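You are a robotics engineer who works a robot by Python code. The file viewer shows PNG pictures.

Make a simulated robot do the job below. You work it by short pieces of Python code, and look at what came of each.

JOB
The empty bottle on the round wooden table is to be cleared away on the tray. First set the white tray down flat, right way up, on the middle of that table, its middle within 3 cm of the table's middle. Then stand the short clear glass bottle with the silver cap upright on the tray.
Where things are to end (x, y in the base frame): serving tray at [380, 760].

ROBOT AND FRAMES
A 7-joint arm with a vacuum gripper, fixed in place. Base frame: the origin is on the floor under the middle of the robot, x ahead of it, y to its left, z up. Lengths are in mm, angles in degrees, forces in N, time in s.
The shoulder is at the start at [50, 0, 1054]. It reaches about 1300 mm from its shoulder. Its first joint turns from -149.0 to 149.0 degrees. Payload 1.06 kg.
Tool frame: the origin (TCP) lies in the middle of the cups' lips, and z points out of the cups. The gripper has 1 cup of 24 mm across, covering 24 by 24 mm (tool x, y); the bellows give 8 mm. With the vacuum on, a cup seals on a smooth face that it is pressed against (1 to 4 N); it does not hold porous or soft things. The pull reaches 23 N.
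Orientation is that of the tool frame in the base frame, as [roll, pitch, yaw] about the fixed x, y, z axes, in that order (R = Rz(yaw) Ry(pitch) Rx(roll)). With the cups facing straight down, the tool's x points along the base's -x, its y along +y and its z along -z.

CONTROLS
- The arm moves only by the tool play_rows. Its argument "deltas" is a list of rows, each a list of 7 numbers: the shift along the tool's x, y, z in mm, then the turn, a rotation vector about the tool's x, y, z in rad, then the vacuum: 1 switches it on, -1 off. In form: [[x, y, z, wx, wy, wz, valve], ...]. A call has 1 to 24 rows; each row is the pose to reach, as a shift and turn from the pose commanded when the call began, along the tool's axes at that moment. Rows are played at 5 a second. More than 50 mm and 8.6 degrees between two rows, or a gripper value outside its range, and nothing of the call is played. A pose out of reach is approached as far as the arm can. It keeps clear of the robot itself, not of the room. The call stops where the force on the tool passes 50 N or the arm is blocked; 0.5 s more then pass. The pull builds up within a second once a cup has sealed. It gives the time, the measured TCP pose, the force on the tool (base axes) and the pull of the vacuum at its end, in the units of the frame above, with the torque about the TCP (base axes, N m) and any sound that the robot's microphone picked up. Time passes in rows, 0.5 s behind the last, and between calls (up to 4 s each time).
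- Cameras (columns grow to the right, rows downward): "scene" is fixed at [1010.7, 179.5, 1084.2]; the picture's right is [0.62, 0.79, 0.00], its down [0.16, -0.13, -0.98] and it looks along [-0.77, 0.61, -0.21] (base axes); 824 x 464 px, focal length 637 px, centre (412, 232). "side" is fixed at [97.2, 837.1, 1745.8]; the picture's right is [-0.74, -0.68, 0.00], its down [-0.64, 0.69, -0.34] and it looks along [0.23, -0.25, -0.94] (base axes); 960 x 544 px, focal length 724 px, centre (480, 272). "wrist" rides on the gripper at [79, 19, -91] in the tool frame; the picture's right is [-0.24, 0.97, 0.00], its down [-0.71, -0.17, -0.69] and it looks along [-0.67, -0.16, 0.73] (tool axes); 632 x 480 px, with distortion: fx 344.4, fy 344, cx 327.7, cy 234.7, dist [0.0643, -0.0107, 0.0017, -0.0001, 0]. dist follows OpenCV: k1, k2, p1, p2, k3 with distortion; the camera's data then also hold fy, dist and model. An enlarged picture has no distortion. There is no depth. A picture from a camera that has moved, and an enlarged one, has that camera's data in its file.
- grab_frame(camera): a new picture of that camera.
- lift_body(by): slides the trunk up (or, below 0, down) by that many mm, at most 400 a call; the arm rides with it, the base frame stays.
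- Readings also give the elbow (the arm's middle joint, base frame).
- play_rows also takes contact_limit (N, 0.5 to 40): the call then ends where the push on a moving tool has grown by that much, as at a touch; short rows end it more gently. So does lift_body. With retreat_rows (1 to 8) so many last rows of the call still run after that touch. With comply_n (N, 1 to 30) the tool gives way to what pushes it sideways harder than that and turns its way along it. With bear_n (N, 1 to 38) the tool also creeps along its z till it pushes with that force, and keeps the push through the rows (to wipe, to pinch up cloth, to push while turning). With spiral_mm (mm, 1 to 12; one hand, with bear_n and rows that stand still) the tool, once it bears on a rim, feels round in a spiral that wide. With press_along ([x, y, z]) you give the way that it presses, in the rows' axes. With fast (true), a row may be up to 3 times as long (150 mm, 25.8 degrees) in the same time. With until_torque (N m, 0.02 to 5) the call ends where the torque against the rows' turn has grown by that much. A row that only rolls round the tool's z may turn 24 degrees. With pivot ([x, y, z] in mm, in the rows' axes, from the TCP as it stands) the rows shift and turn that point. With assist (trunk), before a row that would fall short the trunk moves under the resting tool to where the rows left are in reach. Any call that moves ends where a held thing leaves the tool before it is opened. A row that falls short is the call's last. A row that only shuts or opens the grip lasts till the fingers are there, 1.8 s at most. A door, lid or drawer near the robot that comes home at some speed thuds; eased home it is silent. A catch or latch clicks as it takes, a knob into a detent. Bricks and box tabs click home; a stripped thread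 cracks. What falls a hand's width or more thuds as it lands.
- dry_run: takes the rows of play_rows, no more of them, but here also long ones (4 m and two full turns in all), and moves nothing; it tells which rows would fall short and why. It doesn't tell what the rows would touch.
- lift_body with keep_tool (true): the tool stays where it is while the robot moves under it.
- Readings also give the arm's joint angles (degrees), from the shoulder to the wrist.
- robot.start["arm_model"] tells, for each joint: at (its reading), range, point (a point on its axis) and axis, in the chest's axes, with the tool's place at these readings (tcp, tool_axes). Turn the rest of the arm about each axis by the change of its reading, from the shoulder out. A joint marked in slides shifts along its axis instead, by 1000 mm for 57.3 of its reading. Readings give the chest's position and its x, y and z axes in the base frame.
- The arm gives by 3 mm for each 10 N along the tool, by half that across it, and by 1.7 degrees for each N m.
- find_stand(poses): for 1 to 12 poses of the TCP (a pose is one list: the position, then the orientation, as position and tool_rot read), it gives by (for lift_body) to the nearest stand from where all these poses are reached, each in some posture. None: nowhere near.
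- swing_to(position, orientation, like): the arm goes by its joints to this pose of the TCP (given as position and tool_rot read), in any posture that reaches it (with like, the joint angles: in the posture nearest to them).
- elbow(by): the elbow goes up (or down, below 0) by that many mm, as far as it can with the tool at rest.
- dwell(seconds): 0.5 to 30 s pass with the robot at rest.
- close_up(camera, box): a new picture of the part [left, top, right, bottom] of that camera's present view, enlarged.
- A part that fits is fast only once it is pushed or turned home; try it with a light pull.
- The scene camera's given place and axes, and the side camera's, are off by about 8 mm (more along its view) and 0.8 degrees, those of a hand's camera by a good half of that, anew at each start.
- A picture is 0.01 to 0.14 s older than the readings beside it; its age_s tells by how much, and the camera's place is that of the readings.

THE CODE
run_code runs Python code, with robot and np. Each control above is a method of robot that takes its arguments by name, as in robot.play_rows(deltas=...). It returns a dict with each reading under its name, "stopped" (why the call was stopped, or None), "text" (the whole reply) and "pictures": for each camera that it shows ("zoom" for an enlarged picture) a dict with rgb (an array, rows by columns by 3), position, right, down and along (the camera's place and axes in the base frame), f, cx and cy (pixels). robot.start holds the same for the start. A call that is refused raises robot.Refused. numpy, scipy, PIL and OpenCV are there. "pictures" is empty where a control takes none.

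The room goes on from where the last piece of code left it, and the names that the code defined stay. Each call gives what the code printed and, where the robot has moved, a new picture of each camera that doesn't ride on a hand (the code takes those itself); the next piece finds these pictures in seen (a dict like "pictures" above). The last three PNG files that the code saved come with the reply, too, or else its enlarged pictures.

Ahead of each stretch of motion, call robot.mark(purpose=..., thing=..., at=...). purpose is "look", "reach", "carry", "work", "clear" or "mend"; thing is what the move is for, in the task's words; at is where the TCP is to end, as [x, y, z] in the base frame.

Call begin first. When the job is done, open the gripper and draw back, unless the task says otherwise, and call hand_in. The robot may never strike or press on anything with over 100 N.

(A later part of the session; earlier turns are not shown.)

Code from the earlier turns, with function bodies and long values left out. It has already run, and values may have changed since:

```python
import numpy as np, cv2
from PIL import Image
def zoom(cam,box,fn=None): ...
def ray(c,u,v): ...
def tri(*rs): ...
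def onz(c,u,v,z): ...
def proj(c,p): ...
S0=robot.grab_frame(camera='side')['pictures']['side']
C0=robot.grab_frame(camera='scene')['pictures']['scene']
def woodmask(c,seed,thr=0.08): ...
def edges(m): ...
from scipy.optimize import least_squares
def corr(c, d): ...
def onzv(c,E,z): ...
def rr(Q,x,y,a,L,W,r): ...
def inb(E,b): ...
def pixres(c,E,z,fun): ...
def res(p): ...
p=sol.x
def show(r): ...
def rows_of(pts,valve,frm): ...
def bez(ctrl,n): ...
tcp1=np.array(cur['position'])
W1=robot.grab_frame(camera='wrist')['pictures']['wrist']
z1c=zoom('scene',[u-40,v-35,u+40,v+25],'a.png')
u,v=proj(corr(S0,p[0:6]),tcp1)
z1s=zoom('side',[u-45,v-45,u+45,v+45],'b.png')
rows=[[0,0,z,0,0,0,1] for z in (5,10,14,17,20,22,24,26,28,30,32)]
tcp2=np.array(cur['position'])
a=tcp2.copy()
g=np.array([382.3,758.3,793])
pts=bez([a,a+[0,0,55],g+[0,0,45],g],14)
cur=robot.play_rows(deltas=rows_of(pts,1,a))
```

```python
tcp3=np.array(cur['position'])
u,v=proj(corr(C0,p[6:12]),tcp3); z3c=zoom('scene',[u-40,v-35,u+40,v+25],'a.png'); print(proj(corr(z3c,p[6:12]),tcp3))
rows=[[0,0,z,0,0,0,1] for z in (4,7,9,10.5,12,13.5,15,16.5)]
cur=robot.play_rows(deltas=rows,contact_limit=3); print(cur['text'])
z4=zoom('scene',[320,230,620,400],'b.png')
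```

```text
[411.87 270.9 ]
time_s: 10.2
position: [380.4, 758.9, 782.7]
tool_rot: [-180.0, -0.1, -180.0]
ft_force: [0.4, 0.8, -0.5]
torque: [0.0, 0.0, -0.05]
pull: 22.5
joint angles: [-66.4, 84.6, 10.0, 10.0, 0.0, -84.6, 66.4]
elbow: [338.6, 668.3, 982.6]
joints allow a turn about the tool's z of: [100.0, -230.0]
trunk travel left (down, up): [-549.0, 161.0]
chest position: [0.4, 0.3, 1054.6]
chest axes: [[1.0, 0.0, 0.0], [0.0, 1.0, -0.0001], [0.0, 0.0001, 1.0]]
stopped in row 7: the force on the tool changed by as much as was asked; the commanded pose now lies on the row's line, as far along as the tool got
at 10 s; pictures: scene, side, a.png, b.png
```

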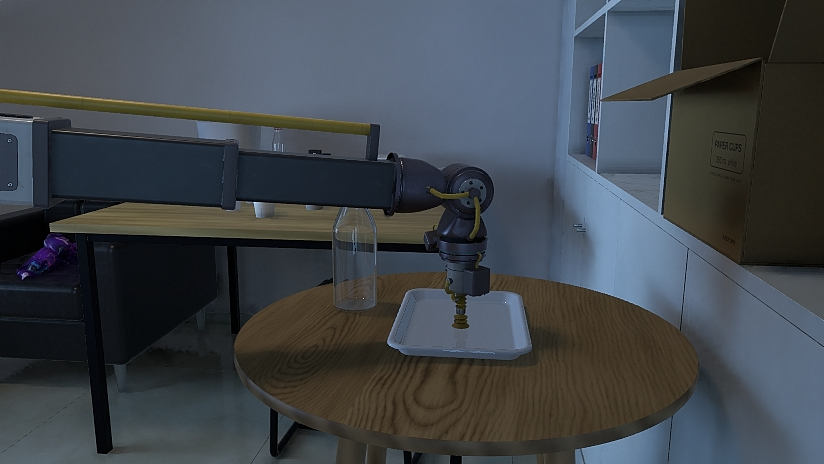

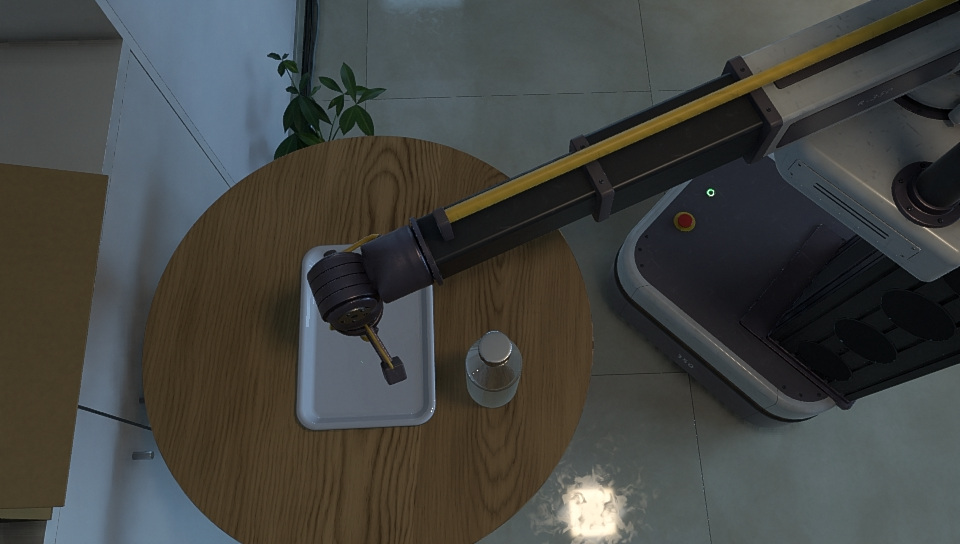

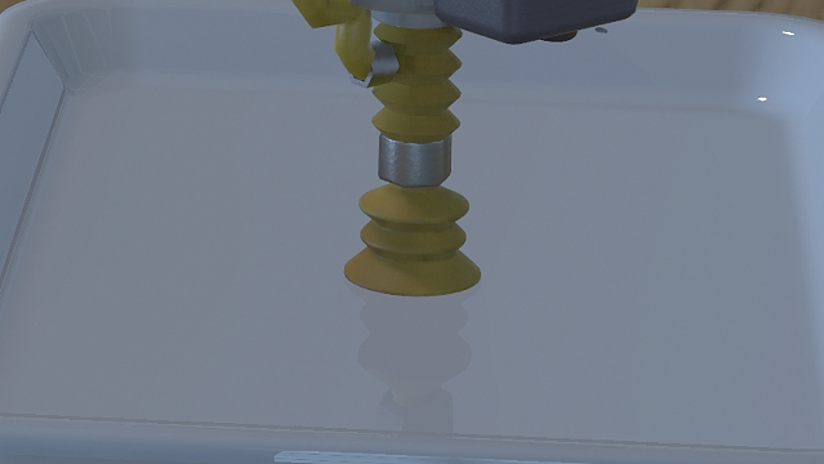

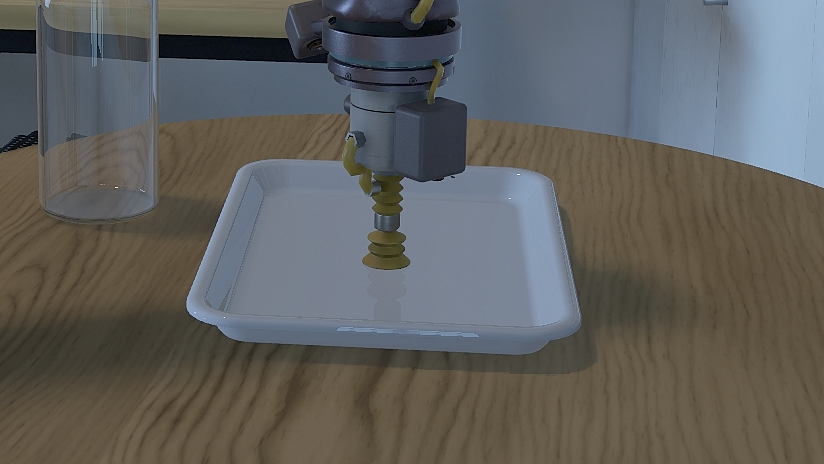

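```python
extra=[lambda p:(proj(corr(z1c,p[6:12]),tcp1)-[414,272])/4, lambda p:(proj(corr(z3c,p[6:12]),tcp3)-[412.5,272.5])/4, lambda p:(proj(corr(z1s,p[0:6]),tcp1)-[480,274])/4]
sol=least_squares(res,p); p=sol.x; print(p[18:])
cap=p[29:32].copy()
a=np.array(cur['position'])
robot.mark(purpose='clear',thing='white tray',at=list(map(float,a)))
cur=robot.play_rows(deltas=[[0,0,0,0,0,0,-1]]*2); show(cur)
assert cur['pull']<1.5
a=np.array(cur['position']); g=cap+[0,0,18]
pts=bez([a,a+[0,0,190],[a[0],a[1],1070],g+[0,0,65],g],15)
print(np.c_[pts,np.linalg.norm(pts[:,:2]-cap[:2],axis=1),np.linalg.norm(np.diff(np.vstack([a,pts]),axis=0),axis=1)])
assert all((q[2]>995) or np.linalg.norm(q[:2]-cap[:2])>120 for q in pts)
rows=rows_of(pts,-1,a); d=robot.dry_run(deltas=rows); print(d['text']); assert 'every row' in d['text']
robot.mark(purpose='reach',thing='short clear glass bottle with the silver cap',at=list(map(float,cap)))
cur=robot.play_rows(deltas=rows); show(cur)
tcp5=np.array(cur['position'])
z5c=zoom('scene',[315,145,395,205],'a.png')
z5w=zoom('wrist',[250,150,410,290],'b.png')
z5s=zoom('side',[450,300,540,390],'c.png')
print(proj(corr(z5w,p[12:18]),cap),proj(corr(z5w,p[12:18]),tcp5),proj(corr(z5c,p[6:12]),cap),proj(corr(z5c,p[6:12]),tcp5))
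```

```text
[383.13 755.13 780.52 307.35 535.7  698.38 -44.3  257.57 181.11  28.28 797.85 211.48 692.6  981.78]
{'stopped': None, 'time_s': 11.2, 'position': [380.4, 759.0, 782.5], 'tool_rot': [-180.0, -0.1, -180.0], 'ft_force': [-0.6, 0.1, 0.0], 'torque': [-0.01, 0.0, 0.02], 'pull': 0.1, 'joint angles': [-66.4, 84.6, 10.1, 10.1, 0.0, -84.6, 66.4]}
[[ 380.4   759.    786.91  181.5     4.41]
 [ 380.39  759.    799.95  181.49   13.04]
 [ 380.3   758.96  821.04  181.4    21.09]
 [ 379.87  758.79  849.27  180.93   28.23]
 [ 378.41  758.22  883.36  179.36   34.13]
 [ 374.52  756.69  921.66  175.18   38.53]
 [ 365.68  753.21  961.77  165.68   41.22]
 [ 348.22  746.35  999.38  146.92   42.03]
 [ 320.24  735.35 1027.22  116.86   40.98]
 [ 286.65  722.15 1040.06   80.77   38.3 ]
 [ 255.03  709.72 1039.76   46.79   33.98]
 [ 230.39  700.03 1030.41   20.31   28.08]
 [ 216.06  694.4  1016.27    4.92   20.9 ]
 [ 211.78  692.72 1004.18    0.32   12.94]
 [ 211.48  692.6   999.78    0.      4.41]]
every row is in reach
{'stopped': None, 'time_s': 14.7, 'position': [211.3, 692.2, 1001.3], 'tool_rot': [-180.0, -0.1, -180.0], 'ft_force': [-0.4, -0.6, 0.0], 'torque': [0.02, -0.03, 0.01], 'pull': 0.1, 'joint angles': [-76.8, 101.2, 7.0, 7.0, 0.0, -101.2, 76.8]}
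[309.43 203.  ] [306.27 318.87] [404.62 249.8 ] [401.21 148.63]
at 15 s; pictures: scene, side, a.png, b.png, c.png
```

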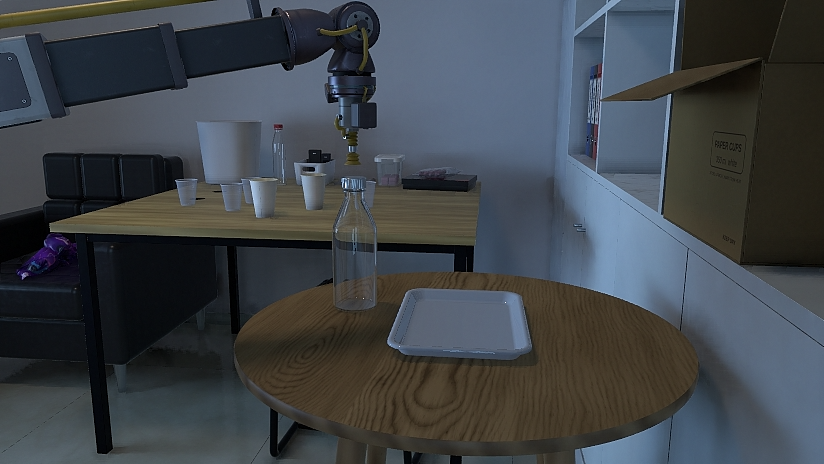

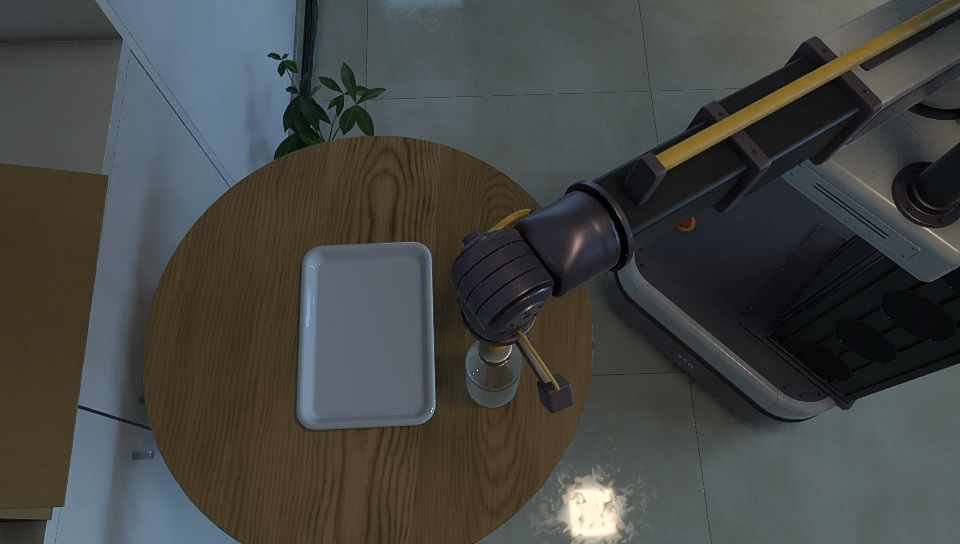

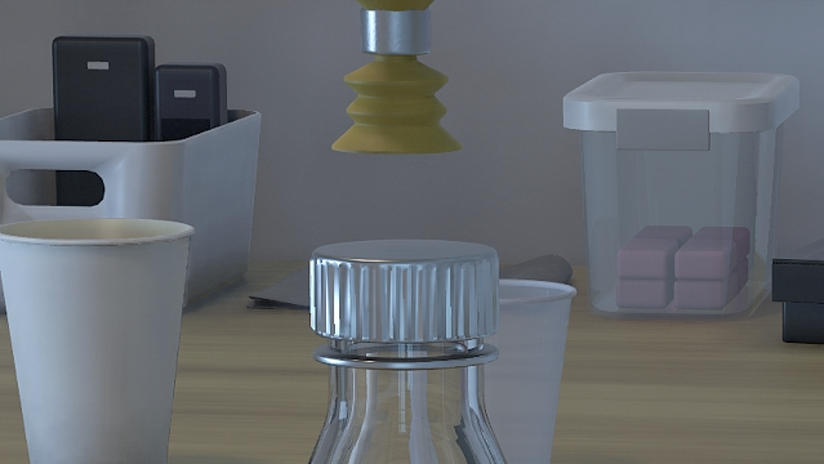

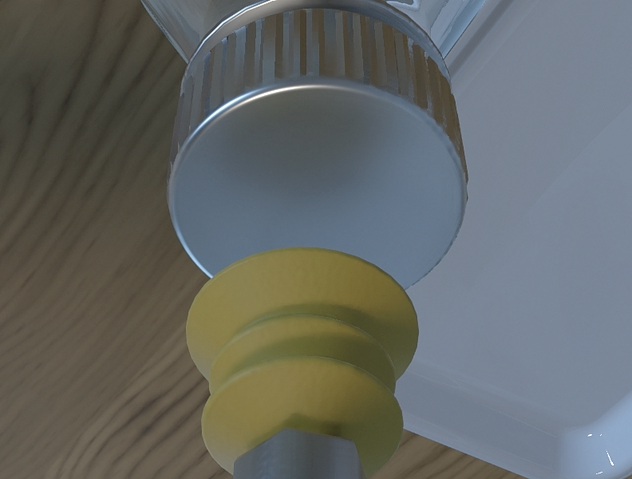

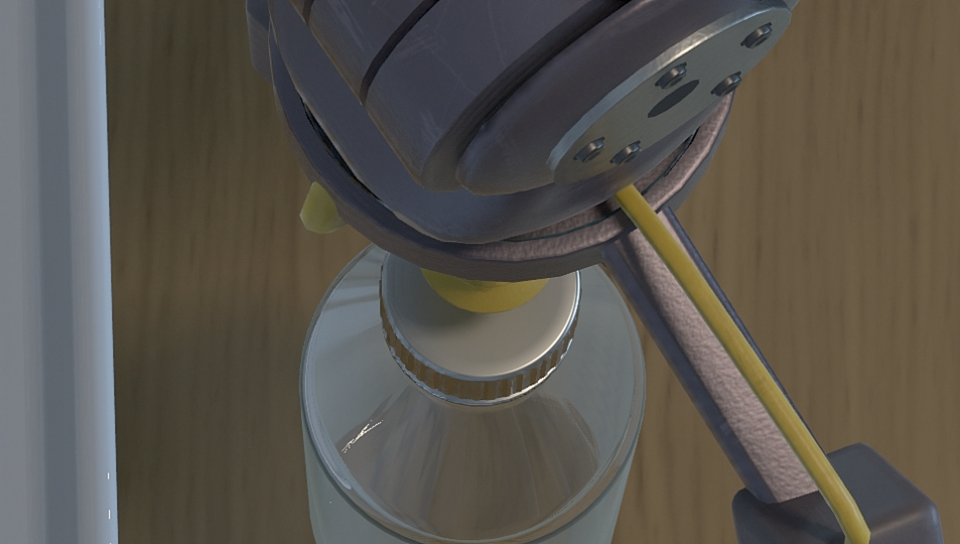

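```python
def circ(Q):
    A=np.c_[2*Q[:,:2],np.ones(len(Q))]; s=np.linalg.lstsq(A,(Q[:,:2]**2).sum(1),rcond=None)[0]
    R=np.sqrt(s[2]+s[0]**2+s[1]**2); return s[:2],R,np.hypot(*(Q[:,:2]-s[:2]).T)-R
cw=corr(z5w,p[12:18])
print('cup',circ(onzv(cw,[(186.5,330),(302,247),(417.5,328),(212,278),(405,292),(408,363),(197,367)],tcp5[2]+0.3)))
print('cap',circ(onzv(cw,[(168,192),(317,83),(467,195),(211,277),(407,288)],981)))
cs=corr(z5s,p[0:6])
print('cup',circ(onzv(cs,[(422,271),(486,312),(547,281)],tcp5[2])))
print('cap',circ(onzv(cs,[(382,285),(480,379),(581,285)],981)))
cc=corr(z5c,p[6:12])
print(tri(ray(cc,396,149),ray(cw,302,336)),tri(ray(cc,404.5,251),ray(cw,318,205)))
```

```text
cup (array([213.27, 691.24]), np.float64(12.312714754704668), array([-0.11,  0.08, -0.04, -0.04,  0.  ,  0.  ,  0.11]))
cap (array([212.91, 693.25]), np.float64(17.456227206499726), array([ 0.22, -0.2 ,  0.19, -0.12, -0.09]))
cup (array([212.76, 690.3 ]), np.float64(12.47935588484188), array([-0., -0., -0.]))
cap (array([211.85, 692.1 ]), np.float64(17.758831911888194), array([-0.,  0.,  0.]))
(array([ 212.85,  690.75, 1001.62]), [np.float64(0.7), np.float64(0.7)]) (array([211.7 , 693.06, 981.68]), [np.float64(0.6), np.float64(0.6)])
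at 15 s; pictures: none, as the robot has not moved
```

```python
robot.mark(purpose='reach',thing='short clear glass bottle with the silver cap',at=[210.6,694.2,981.0])
rows=[[0.7*k,1.9*k,z,0,0,0,v] for k,z,v in ((.4,4,-1),(.8,8,-1),(1,12,1),(1,15,1),(1,17,1),(1,19,1),(1,21,1),(1,23,1),(1,25,1),(1,27,1))]
cur=robot.play_rows(deltas=rows,contact_limit=3); print(cur['text'])
z6c=zoom('scene',[315,145,395,205],'a.png')
z6w=zoom('wrist',[250,150,410,290],'b.png')
```

```text
time_s: 16.5
position: [211.6, 693.8, 983.8]
tool_rot: [-180.0, -0.1, -180.0]
ft_force: [-0.6, 1.9, 0.1]
torque: [0.03, 0.0, 0.01]
pull: 22.6
joint angles: [-76.9, 99.8, 7.0, 7.0, 0.0, -99.8, 76.9]
elbow: [188.7, 599.2, 1159.0]
joints allow a turn about the tool's z of: [90.0, -250.0]
trunk travel left (down, up): [-549.0, 161.0]
chest position: [0.4, 0.5, 1054.7]
chest axes: [[1.0, 0.0, 0.0], [0.0, 1.0, -0.0003], [0.0, 0.0003, 1.0]]
stopped in row 6: the force on the tool changed by as much as was asked; the commanded pose now lies on the row's line, as far along as the tool got
at 17 s; pictures: scene, side, a.png, b.png
```

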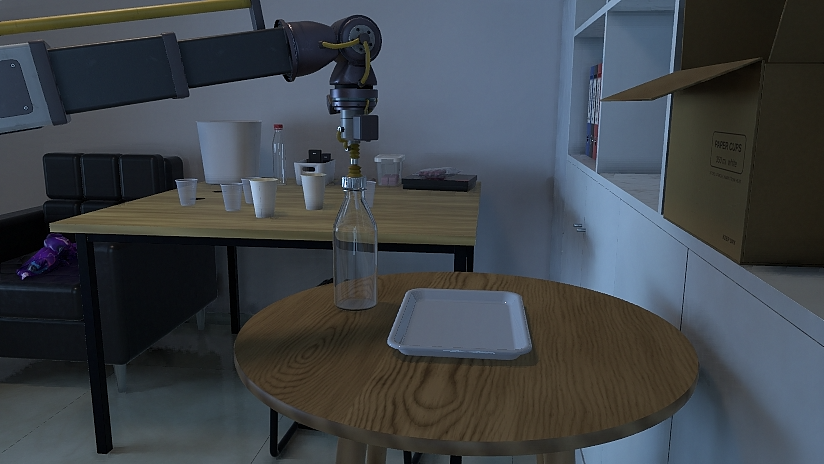

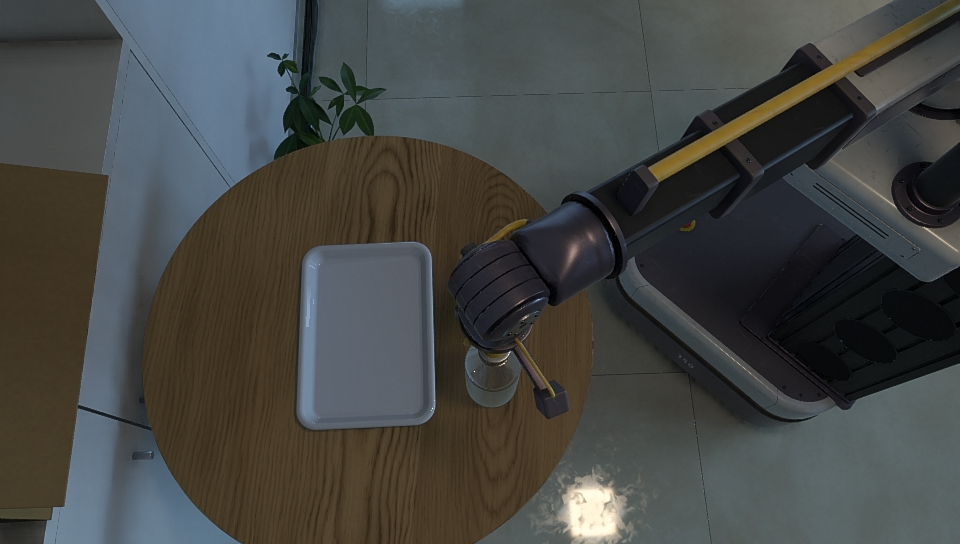

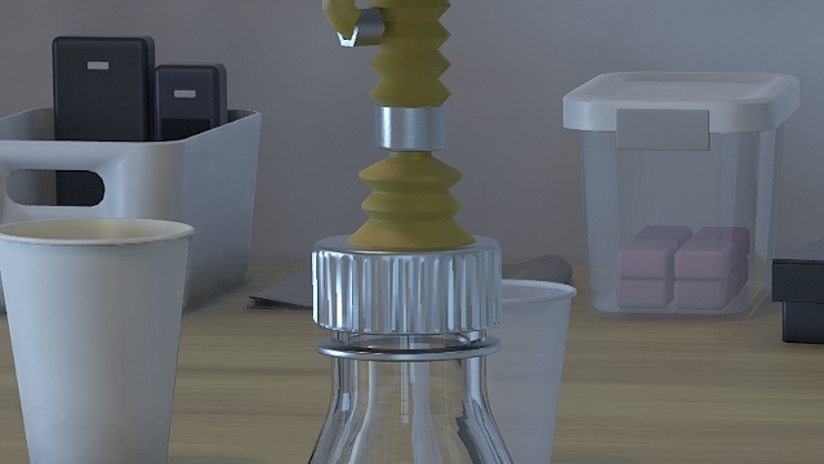

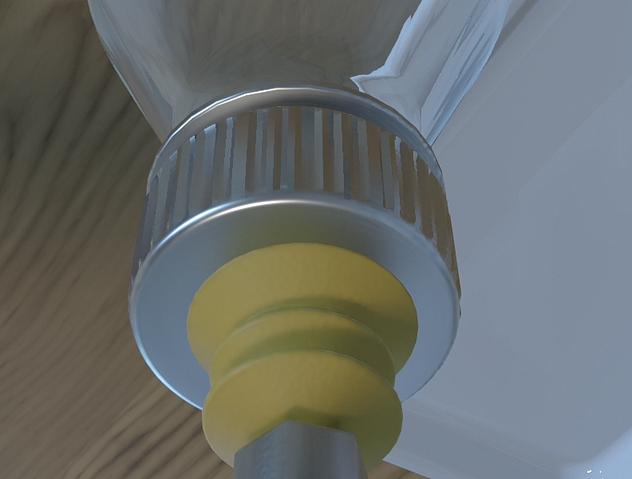

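```python
a=np.array(cur['position']); g=np.array([379.5,758.5,996])
robot.mark(purpose='carry',thing='short clear glass bottle with the silver cap',at=[379.5,758.5,984.5])
pts=bez([a,a+[0,0,80],g+[0,0,65],g],18)
print(pts)
rows=rows_of(pts,1,a); d=robot.dry_run(deltas=rows); print(d['text']); assert 'every row' in d['text']
cur=robot.play_rows(deltas=rows); print(cur['text'])
z7=zoom('scene',[340,150,600,375],'a.png')
```

```text
[[ 211.63  693.81  985.57]
 [ 212.05  693.97  990.79]
 [ 213.87  694.67  999.11]
 [ 218.56  696.48 1009.55]
 [ 227.26  699.84 1020.37]
 [ 239.92  704.71 1029.87]
 [ 255.62  710.76 1037.14]
 [ 273.32  717.58 1041.9 ]
 [ 292.02  724.79 1044.13]
 [ 310.84  732.04 1043.9 ]
 [ 328.92  739.01 1041.27]
 [ 345.4   745.36 1036.33]
 [ 359.36  750.74 1029.22]
 [ 369.84  754.78 1020.39]
 [ 376.17  757.22 1011.01]
 [ 378.83  758.24 1002.96]
 [ 379.46  758.48  997.76]
 [ 379.5   758.5   996.  ]]
every row is in reach
time_s: 20.5
position: [380.1, 759.1, 996.7]
tool_rot: [-180.0, -0.1, -180.0]
ft_force: [-0.1, 0.4, -3.4]
torque: [0.02, 0.03, -0.01]
pull: 22.4
joint angles: [-66.5, 99.3, 10.3, 10.3, 0.0, -99.3, 66.5]
elbow: [341.8, 668.3, 1175.0]
joints allow a turn about the tool's z of: [100.0, -230.0]
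trunk travel left (down, up): [-549.0, 161.0]
chest position: [0.5, 0.5, 1054.7]
chest axes: [[1.0, 0.0, -0.0001], [0.0, 1.0, -0.0003], [0.0001, 0.0003, 1.0]]
at 21 s; pictures: scene, side, a.png
```

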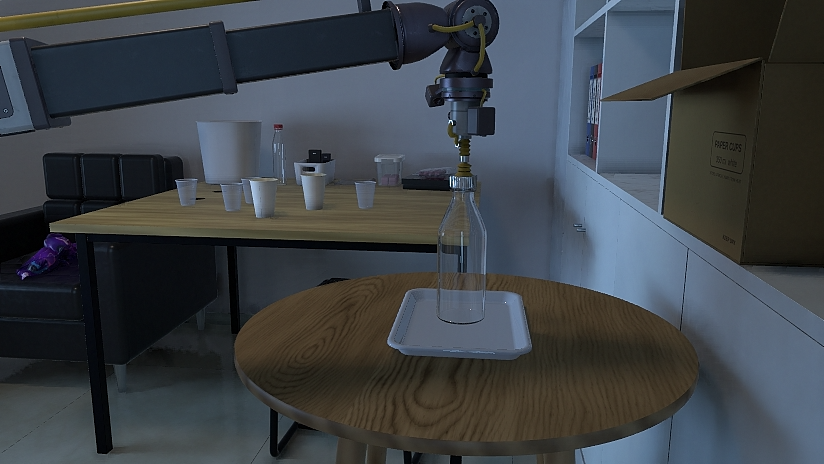

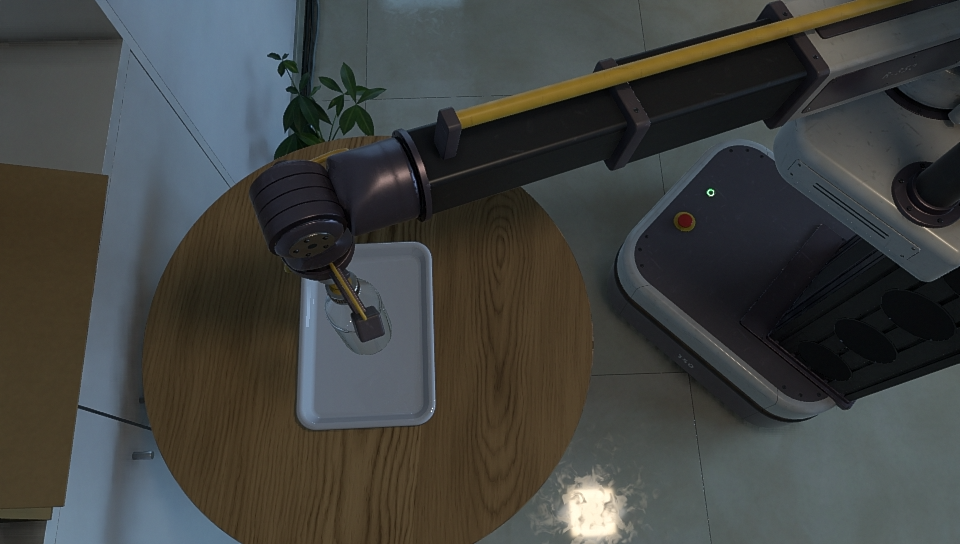

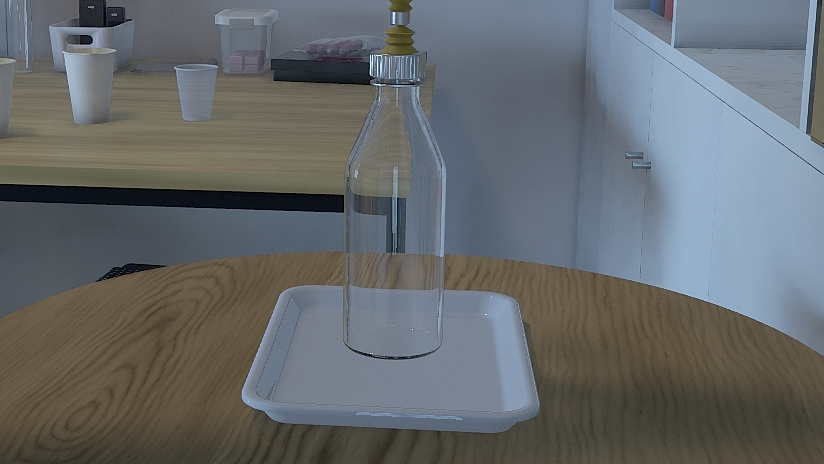

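```python
rows=[[0,0,z,0,0,0,1] for z in (4,7,9,10.5,12,13.5,15,16.5,18,19.5)]
cur=robot.play_rows(deltas=rows,contact_limit=4); print(cur['text'])
z8=zoom('scene',[400,280,530,350],'a.png')
```

```text
time_s: 22.6
position: [380.0, 758.6, 985.1]
tool_rot: [-180.0, 0.0, -180.0]
ft_force: [1.4, 1.2, -1.2]
torque: [-0.02, -0.03, 0.02]
pull: 22.2
joint angles: [-66.6, 98.6, 10.2, 10.2, -0.1, -98.5, 66.6]
elbow: [336.9, 666.1, 1161.6]
joints allow a turn about the tool's z of: [100.0, -230.0]
trunk travel left (down, up): [-549.0, 161.0]
chest position: [0.5, 0.4, 1054.6]
chest axes: [[1.0, 0.0, -0.0001], [0.0, 1.0, -0.0002], [0.0001, 0.0002, 1.0]]
stopped in row 7: the force on the tool changed by as much as was asked; the commanded pose now lies on the row's line, as far along as the tool got
at 23 s; pictures: scene, side, a.png
```

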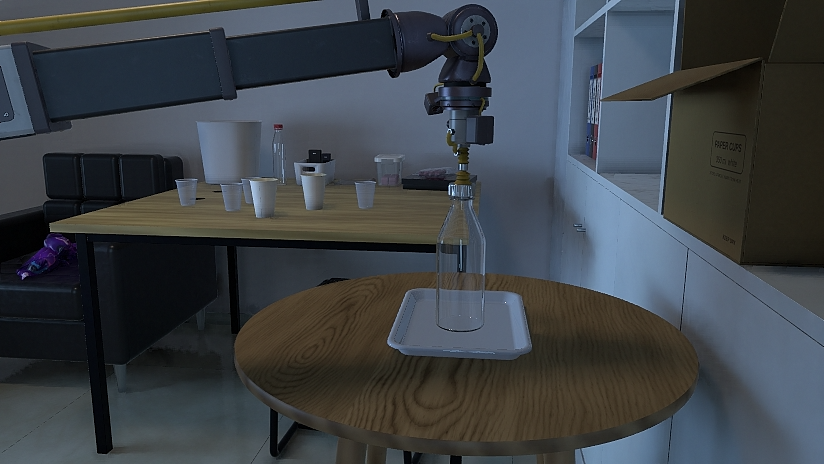

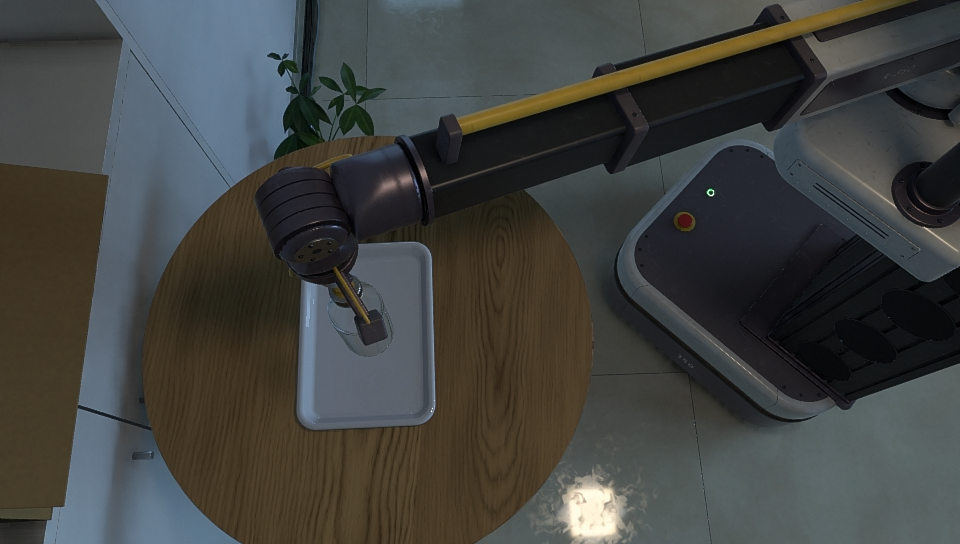

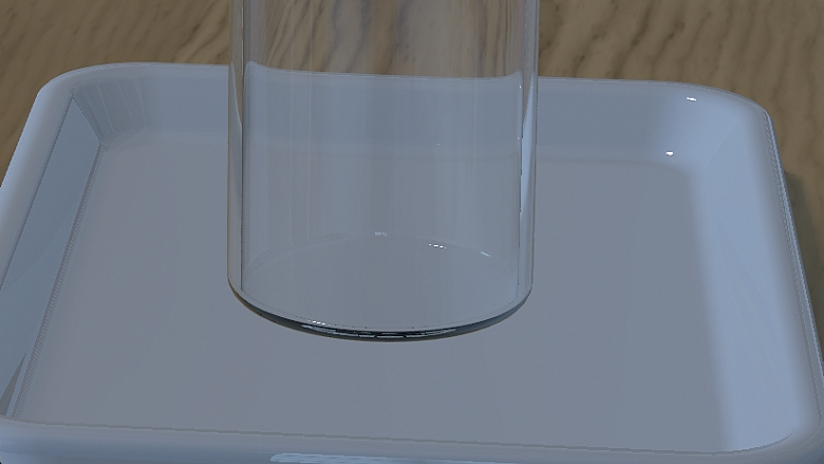

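```python
a=np.array(cur['position']); g=np.array([355,700,1105.])
robot.mark(purpose='clear',thing='short clear glass bottle with the silver cap',at=list(map(float,g)))
cur=robot.play_rows(deltas=[[0,0,0,0,0,0,-1]]*2); show(cur)
assert cur['pull']<1.5
a=np.array(cur['position'])
pts=bez([a,a+[0,0,60],a+[0,0,95],g],8)
rows=rows_of(pts,-1,a); d=robot.dry_run(deltas=rows); print(d['text']); assert 'every row' in d['text']
cur=robot.play_rows(deltas=rows); print(cur['text'])
z9=zoom('scene',[340,150,600,375],'a.png')
z9s=zoom('side',[130,125,610,544],'b.png')
E=edges(woodmask(z9s,(650,400))); cs=corr(z9s,p[0:6])
Q=onzv(cs,E,p[28]); m=np.abs(rr(Q,380,759,*p[24:28]))<10
f=least_squares(lambda x:rr(Q[m],*x),[380,759,*p[24:28]],loss='soft_l1').x
Qt=onzv(cs,E,p[20]); mt=np.abs(np.hypot(Qt[:,0]-p[18],Qt[:,1]-p[19])-p[21])<4
c_,R_,_=circ(Qt[mt]); print('tray',f,'table',c_,R_,'off',np.linalg.norm(f[:2]-c_),np.linalg.norm(f[:2]-[380,760]))
```

```text
{'stopped': None, 'time_s': 23.3, 'position': [379.9, 758.9, 984.8], 'tool_rot': [-180.0, 0.0, -180.0], 'ft_force': [0.1, -0.2, -0.3], 'torque': [-0.04, -0.02, 0.03], 'pull': 0.0, 'joint angles': [-66.6, 98.5, 10.2, 10.2, -0.1, -98.5, 66.6]}
every row is in reach
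time_s: 25.3
position: [355.8, 699.0, 1103.4]
tool_rot: [-180.0, 0.0, -180.0]
ft_force: [0.0, 1.0, -0.1]
torque: [0.02, 0.0, 0.03]
pull: 0.0
joint angles: [-66.4, 107.7, 9.2, 9.2, -0.1, -107.7, 66.4]
elbow: [319.5, 611.7, 1266.6]
joints allow a turn about the tool's z of: [100.0, -230.0]
trunk travel left (down, up): [-549.0, 161.0]
chest position: [0.4, 0.3, 1054.7]
chest axes: [[1.0, 0.0, 0.0], [0.0, 1.0, -0.0001], [0.0, 0.0001, 1.0]]
tray [381.9  758.38 -44.37 258.15 183.12  28.7 ] table [383.19 755.17] 307.3128547869319 off 3.456387482513292 2.500942796025641
at 25 s; pictures: scene, side, a.png, b.png
```

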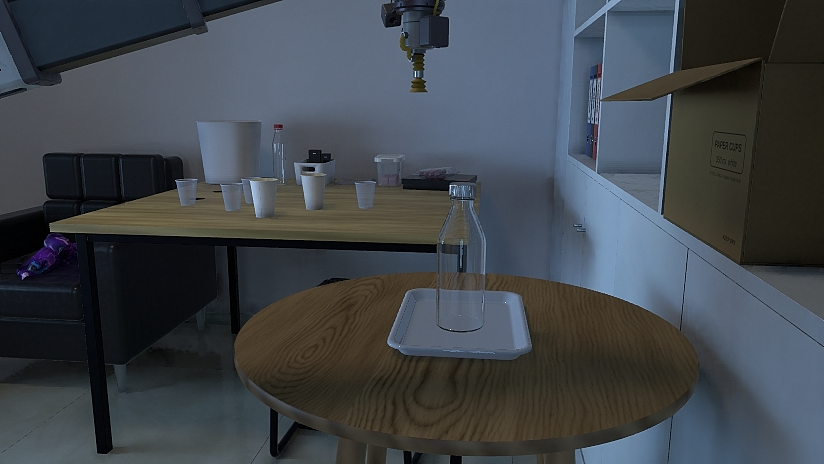

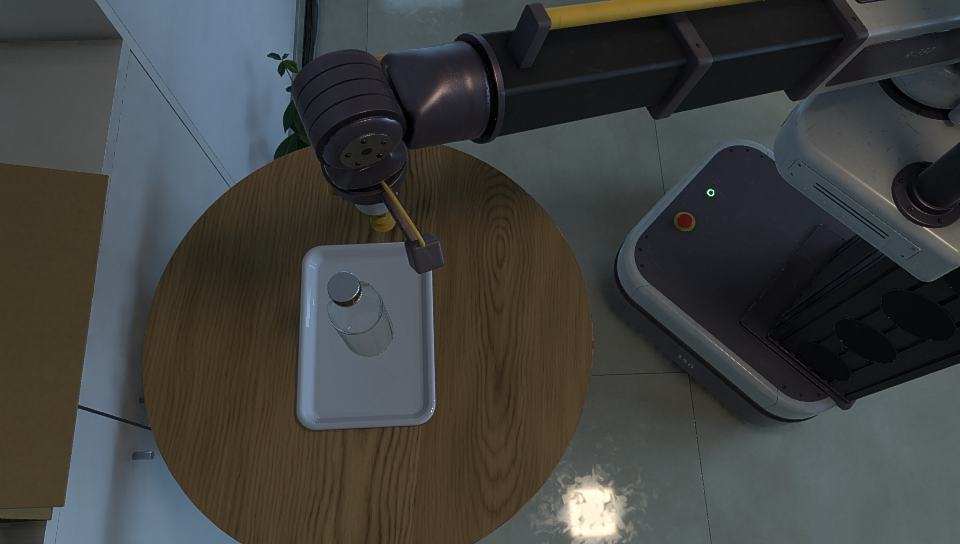

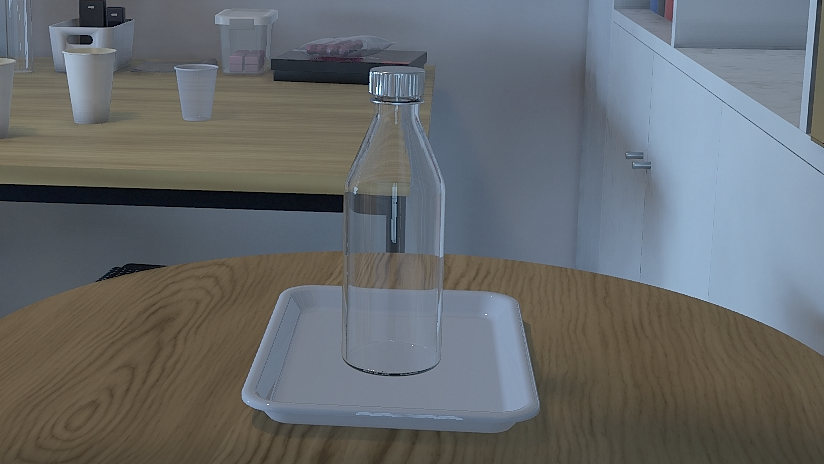

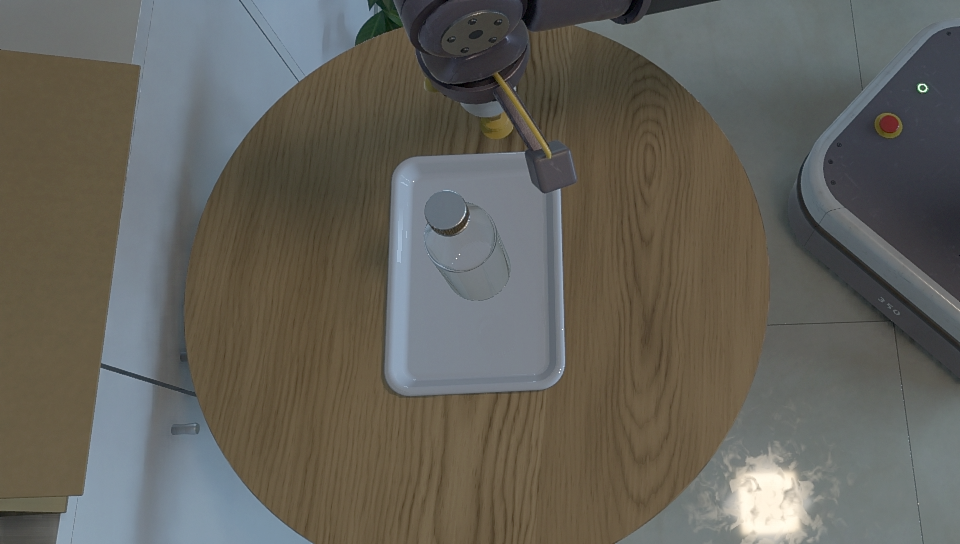

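Request:
hand_in()

```text
Handed in.
```

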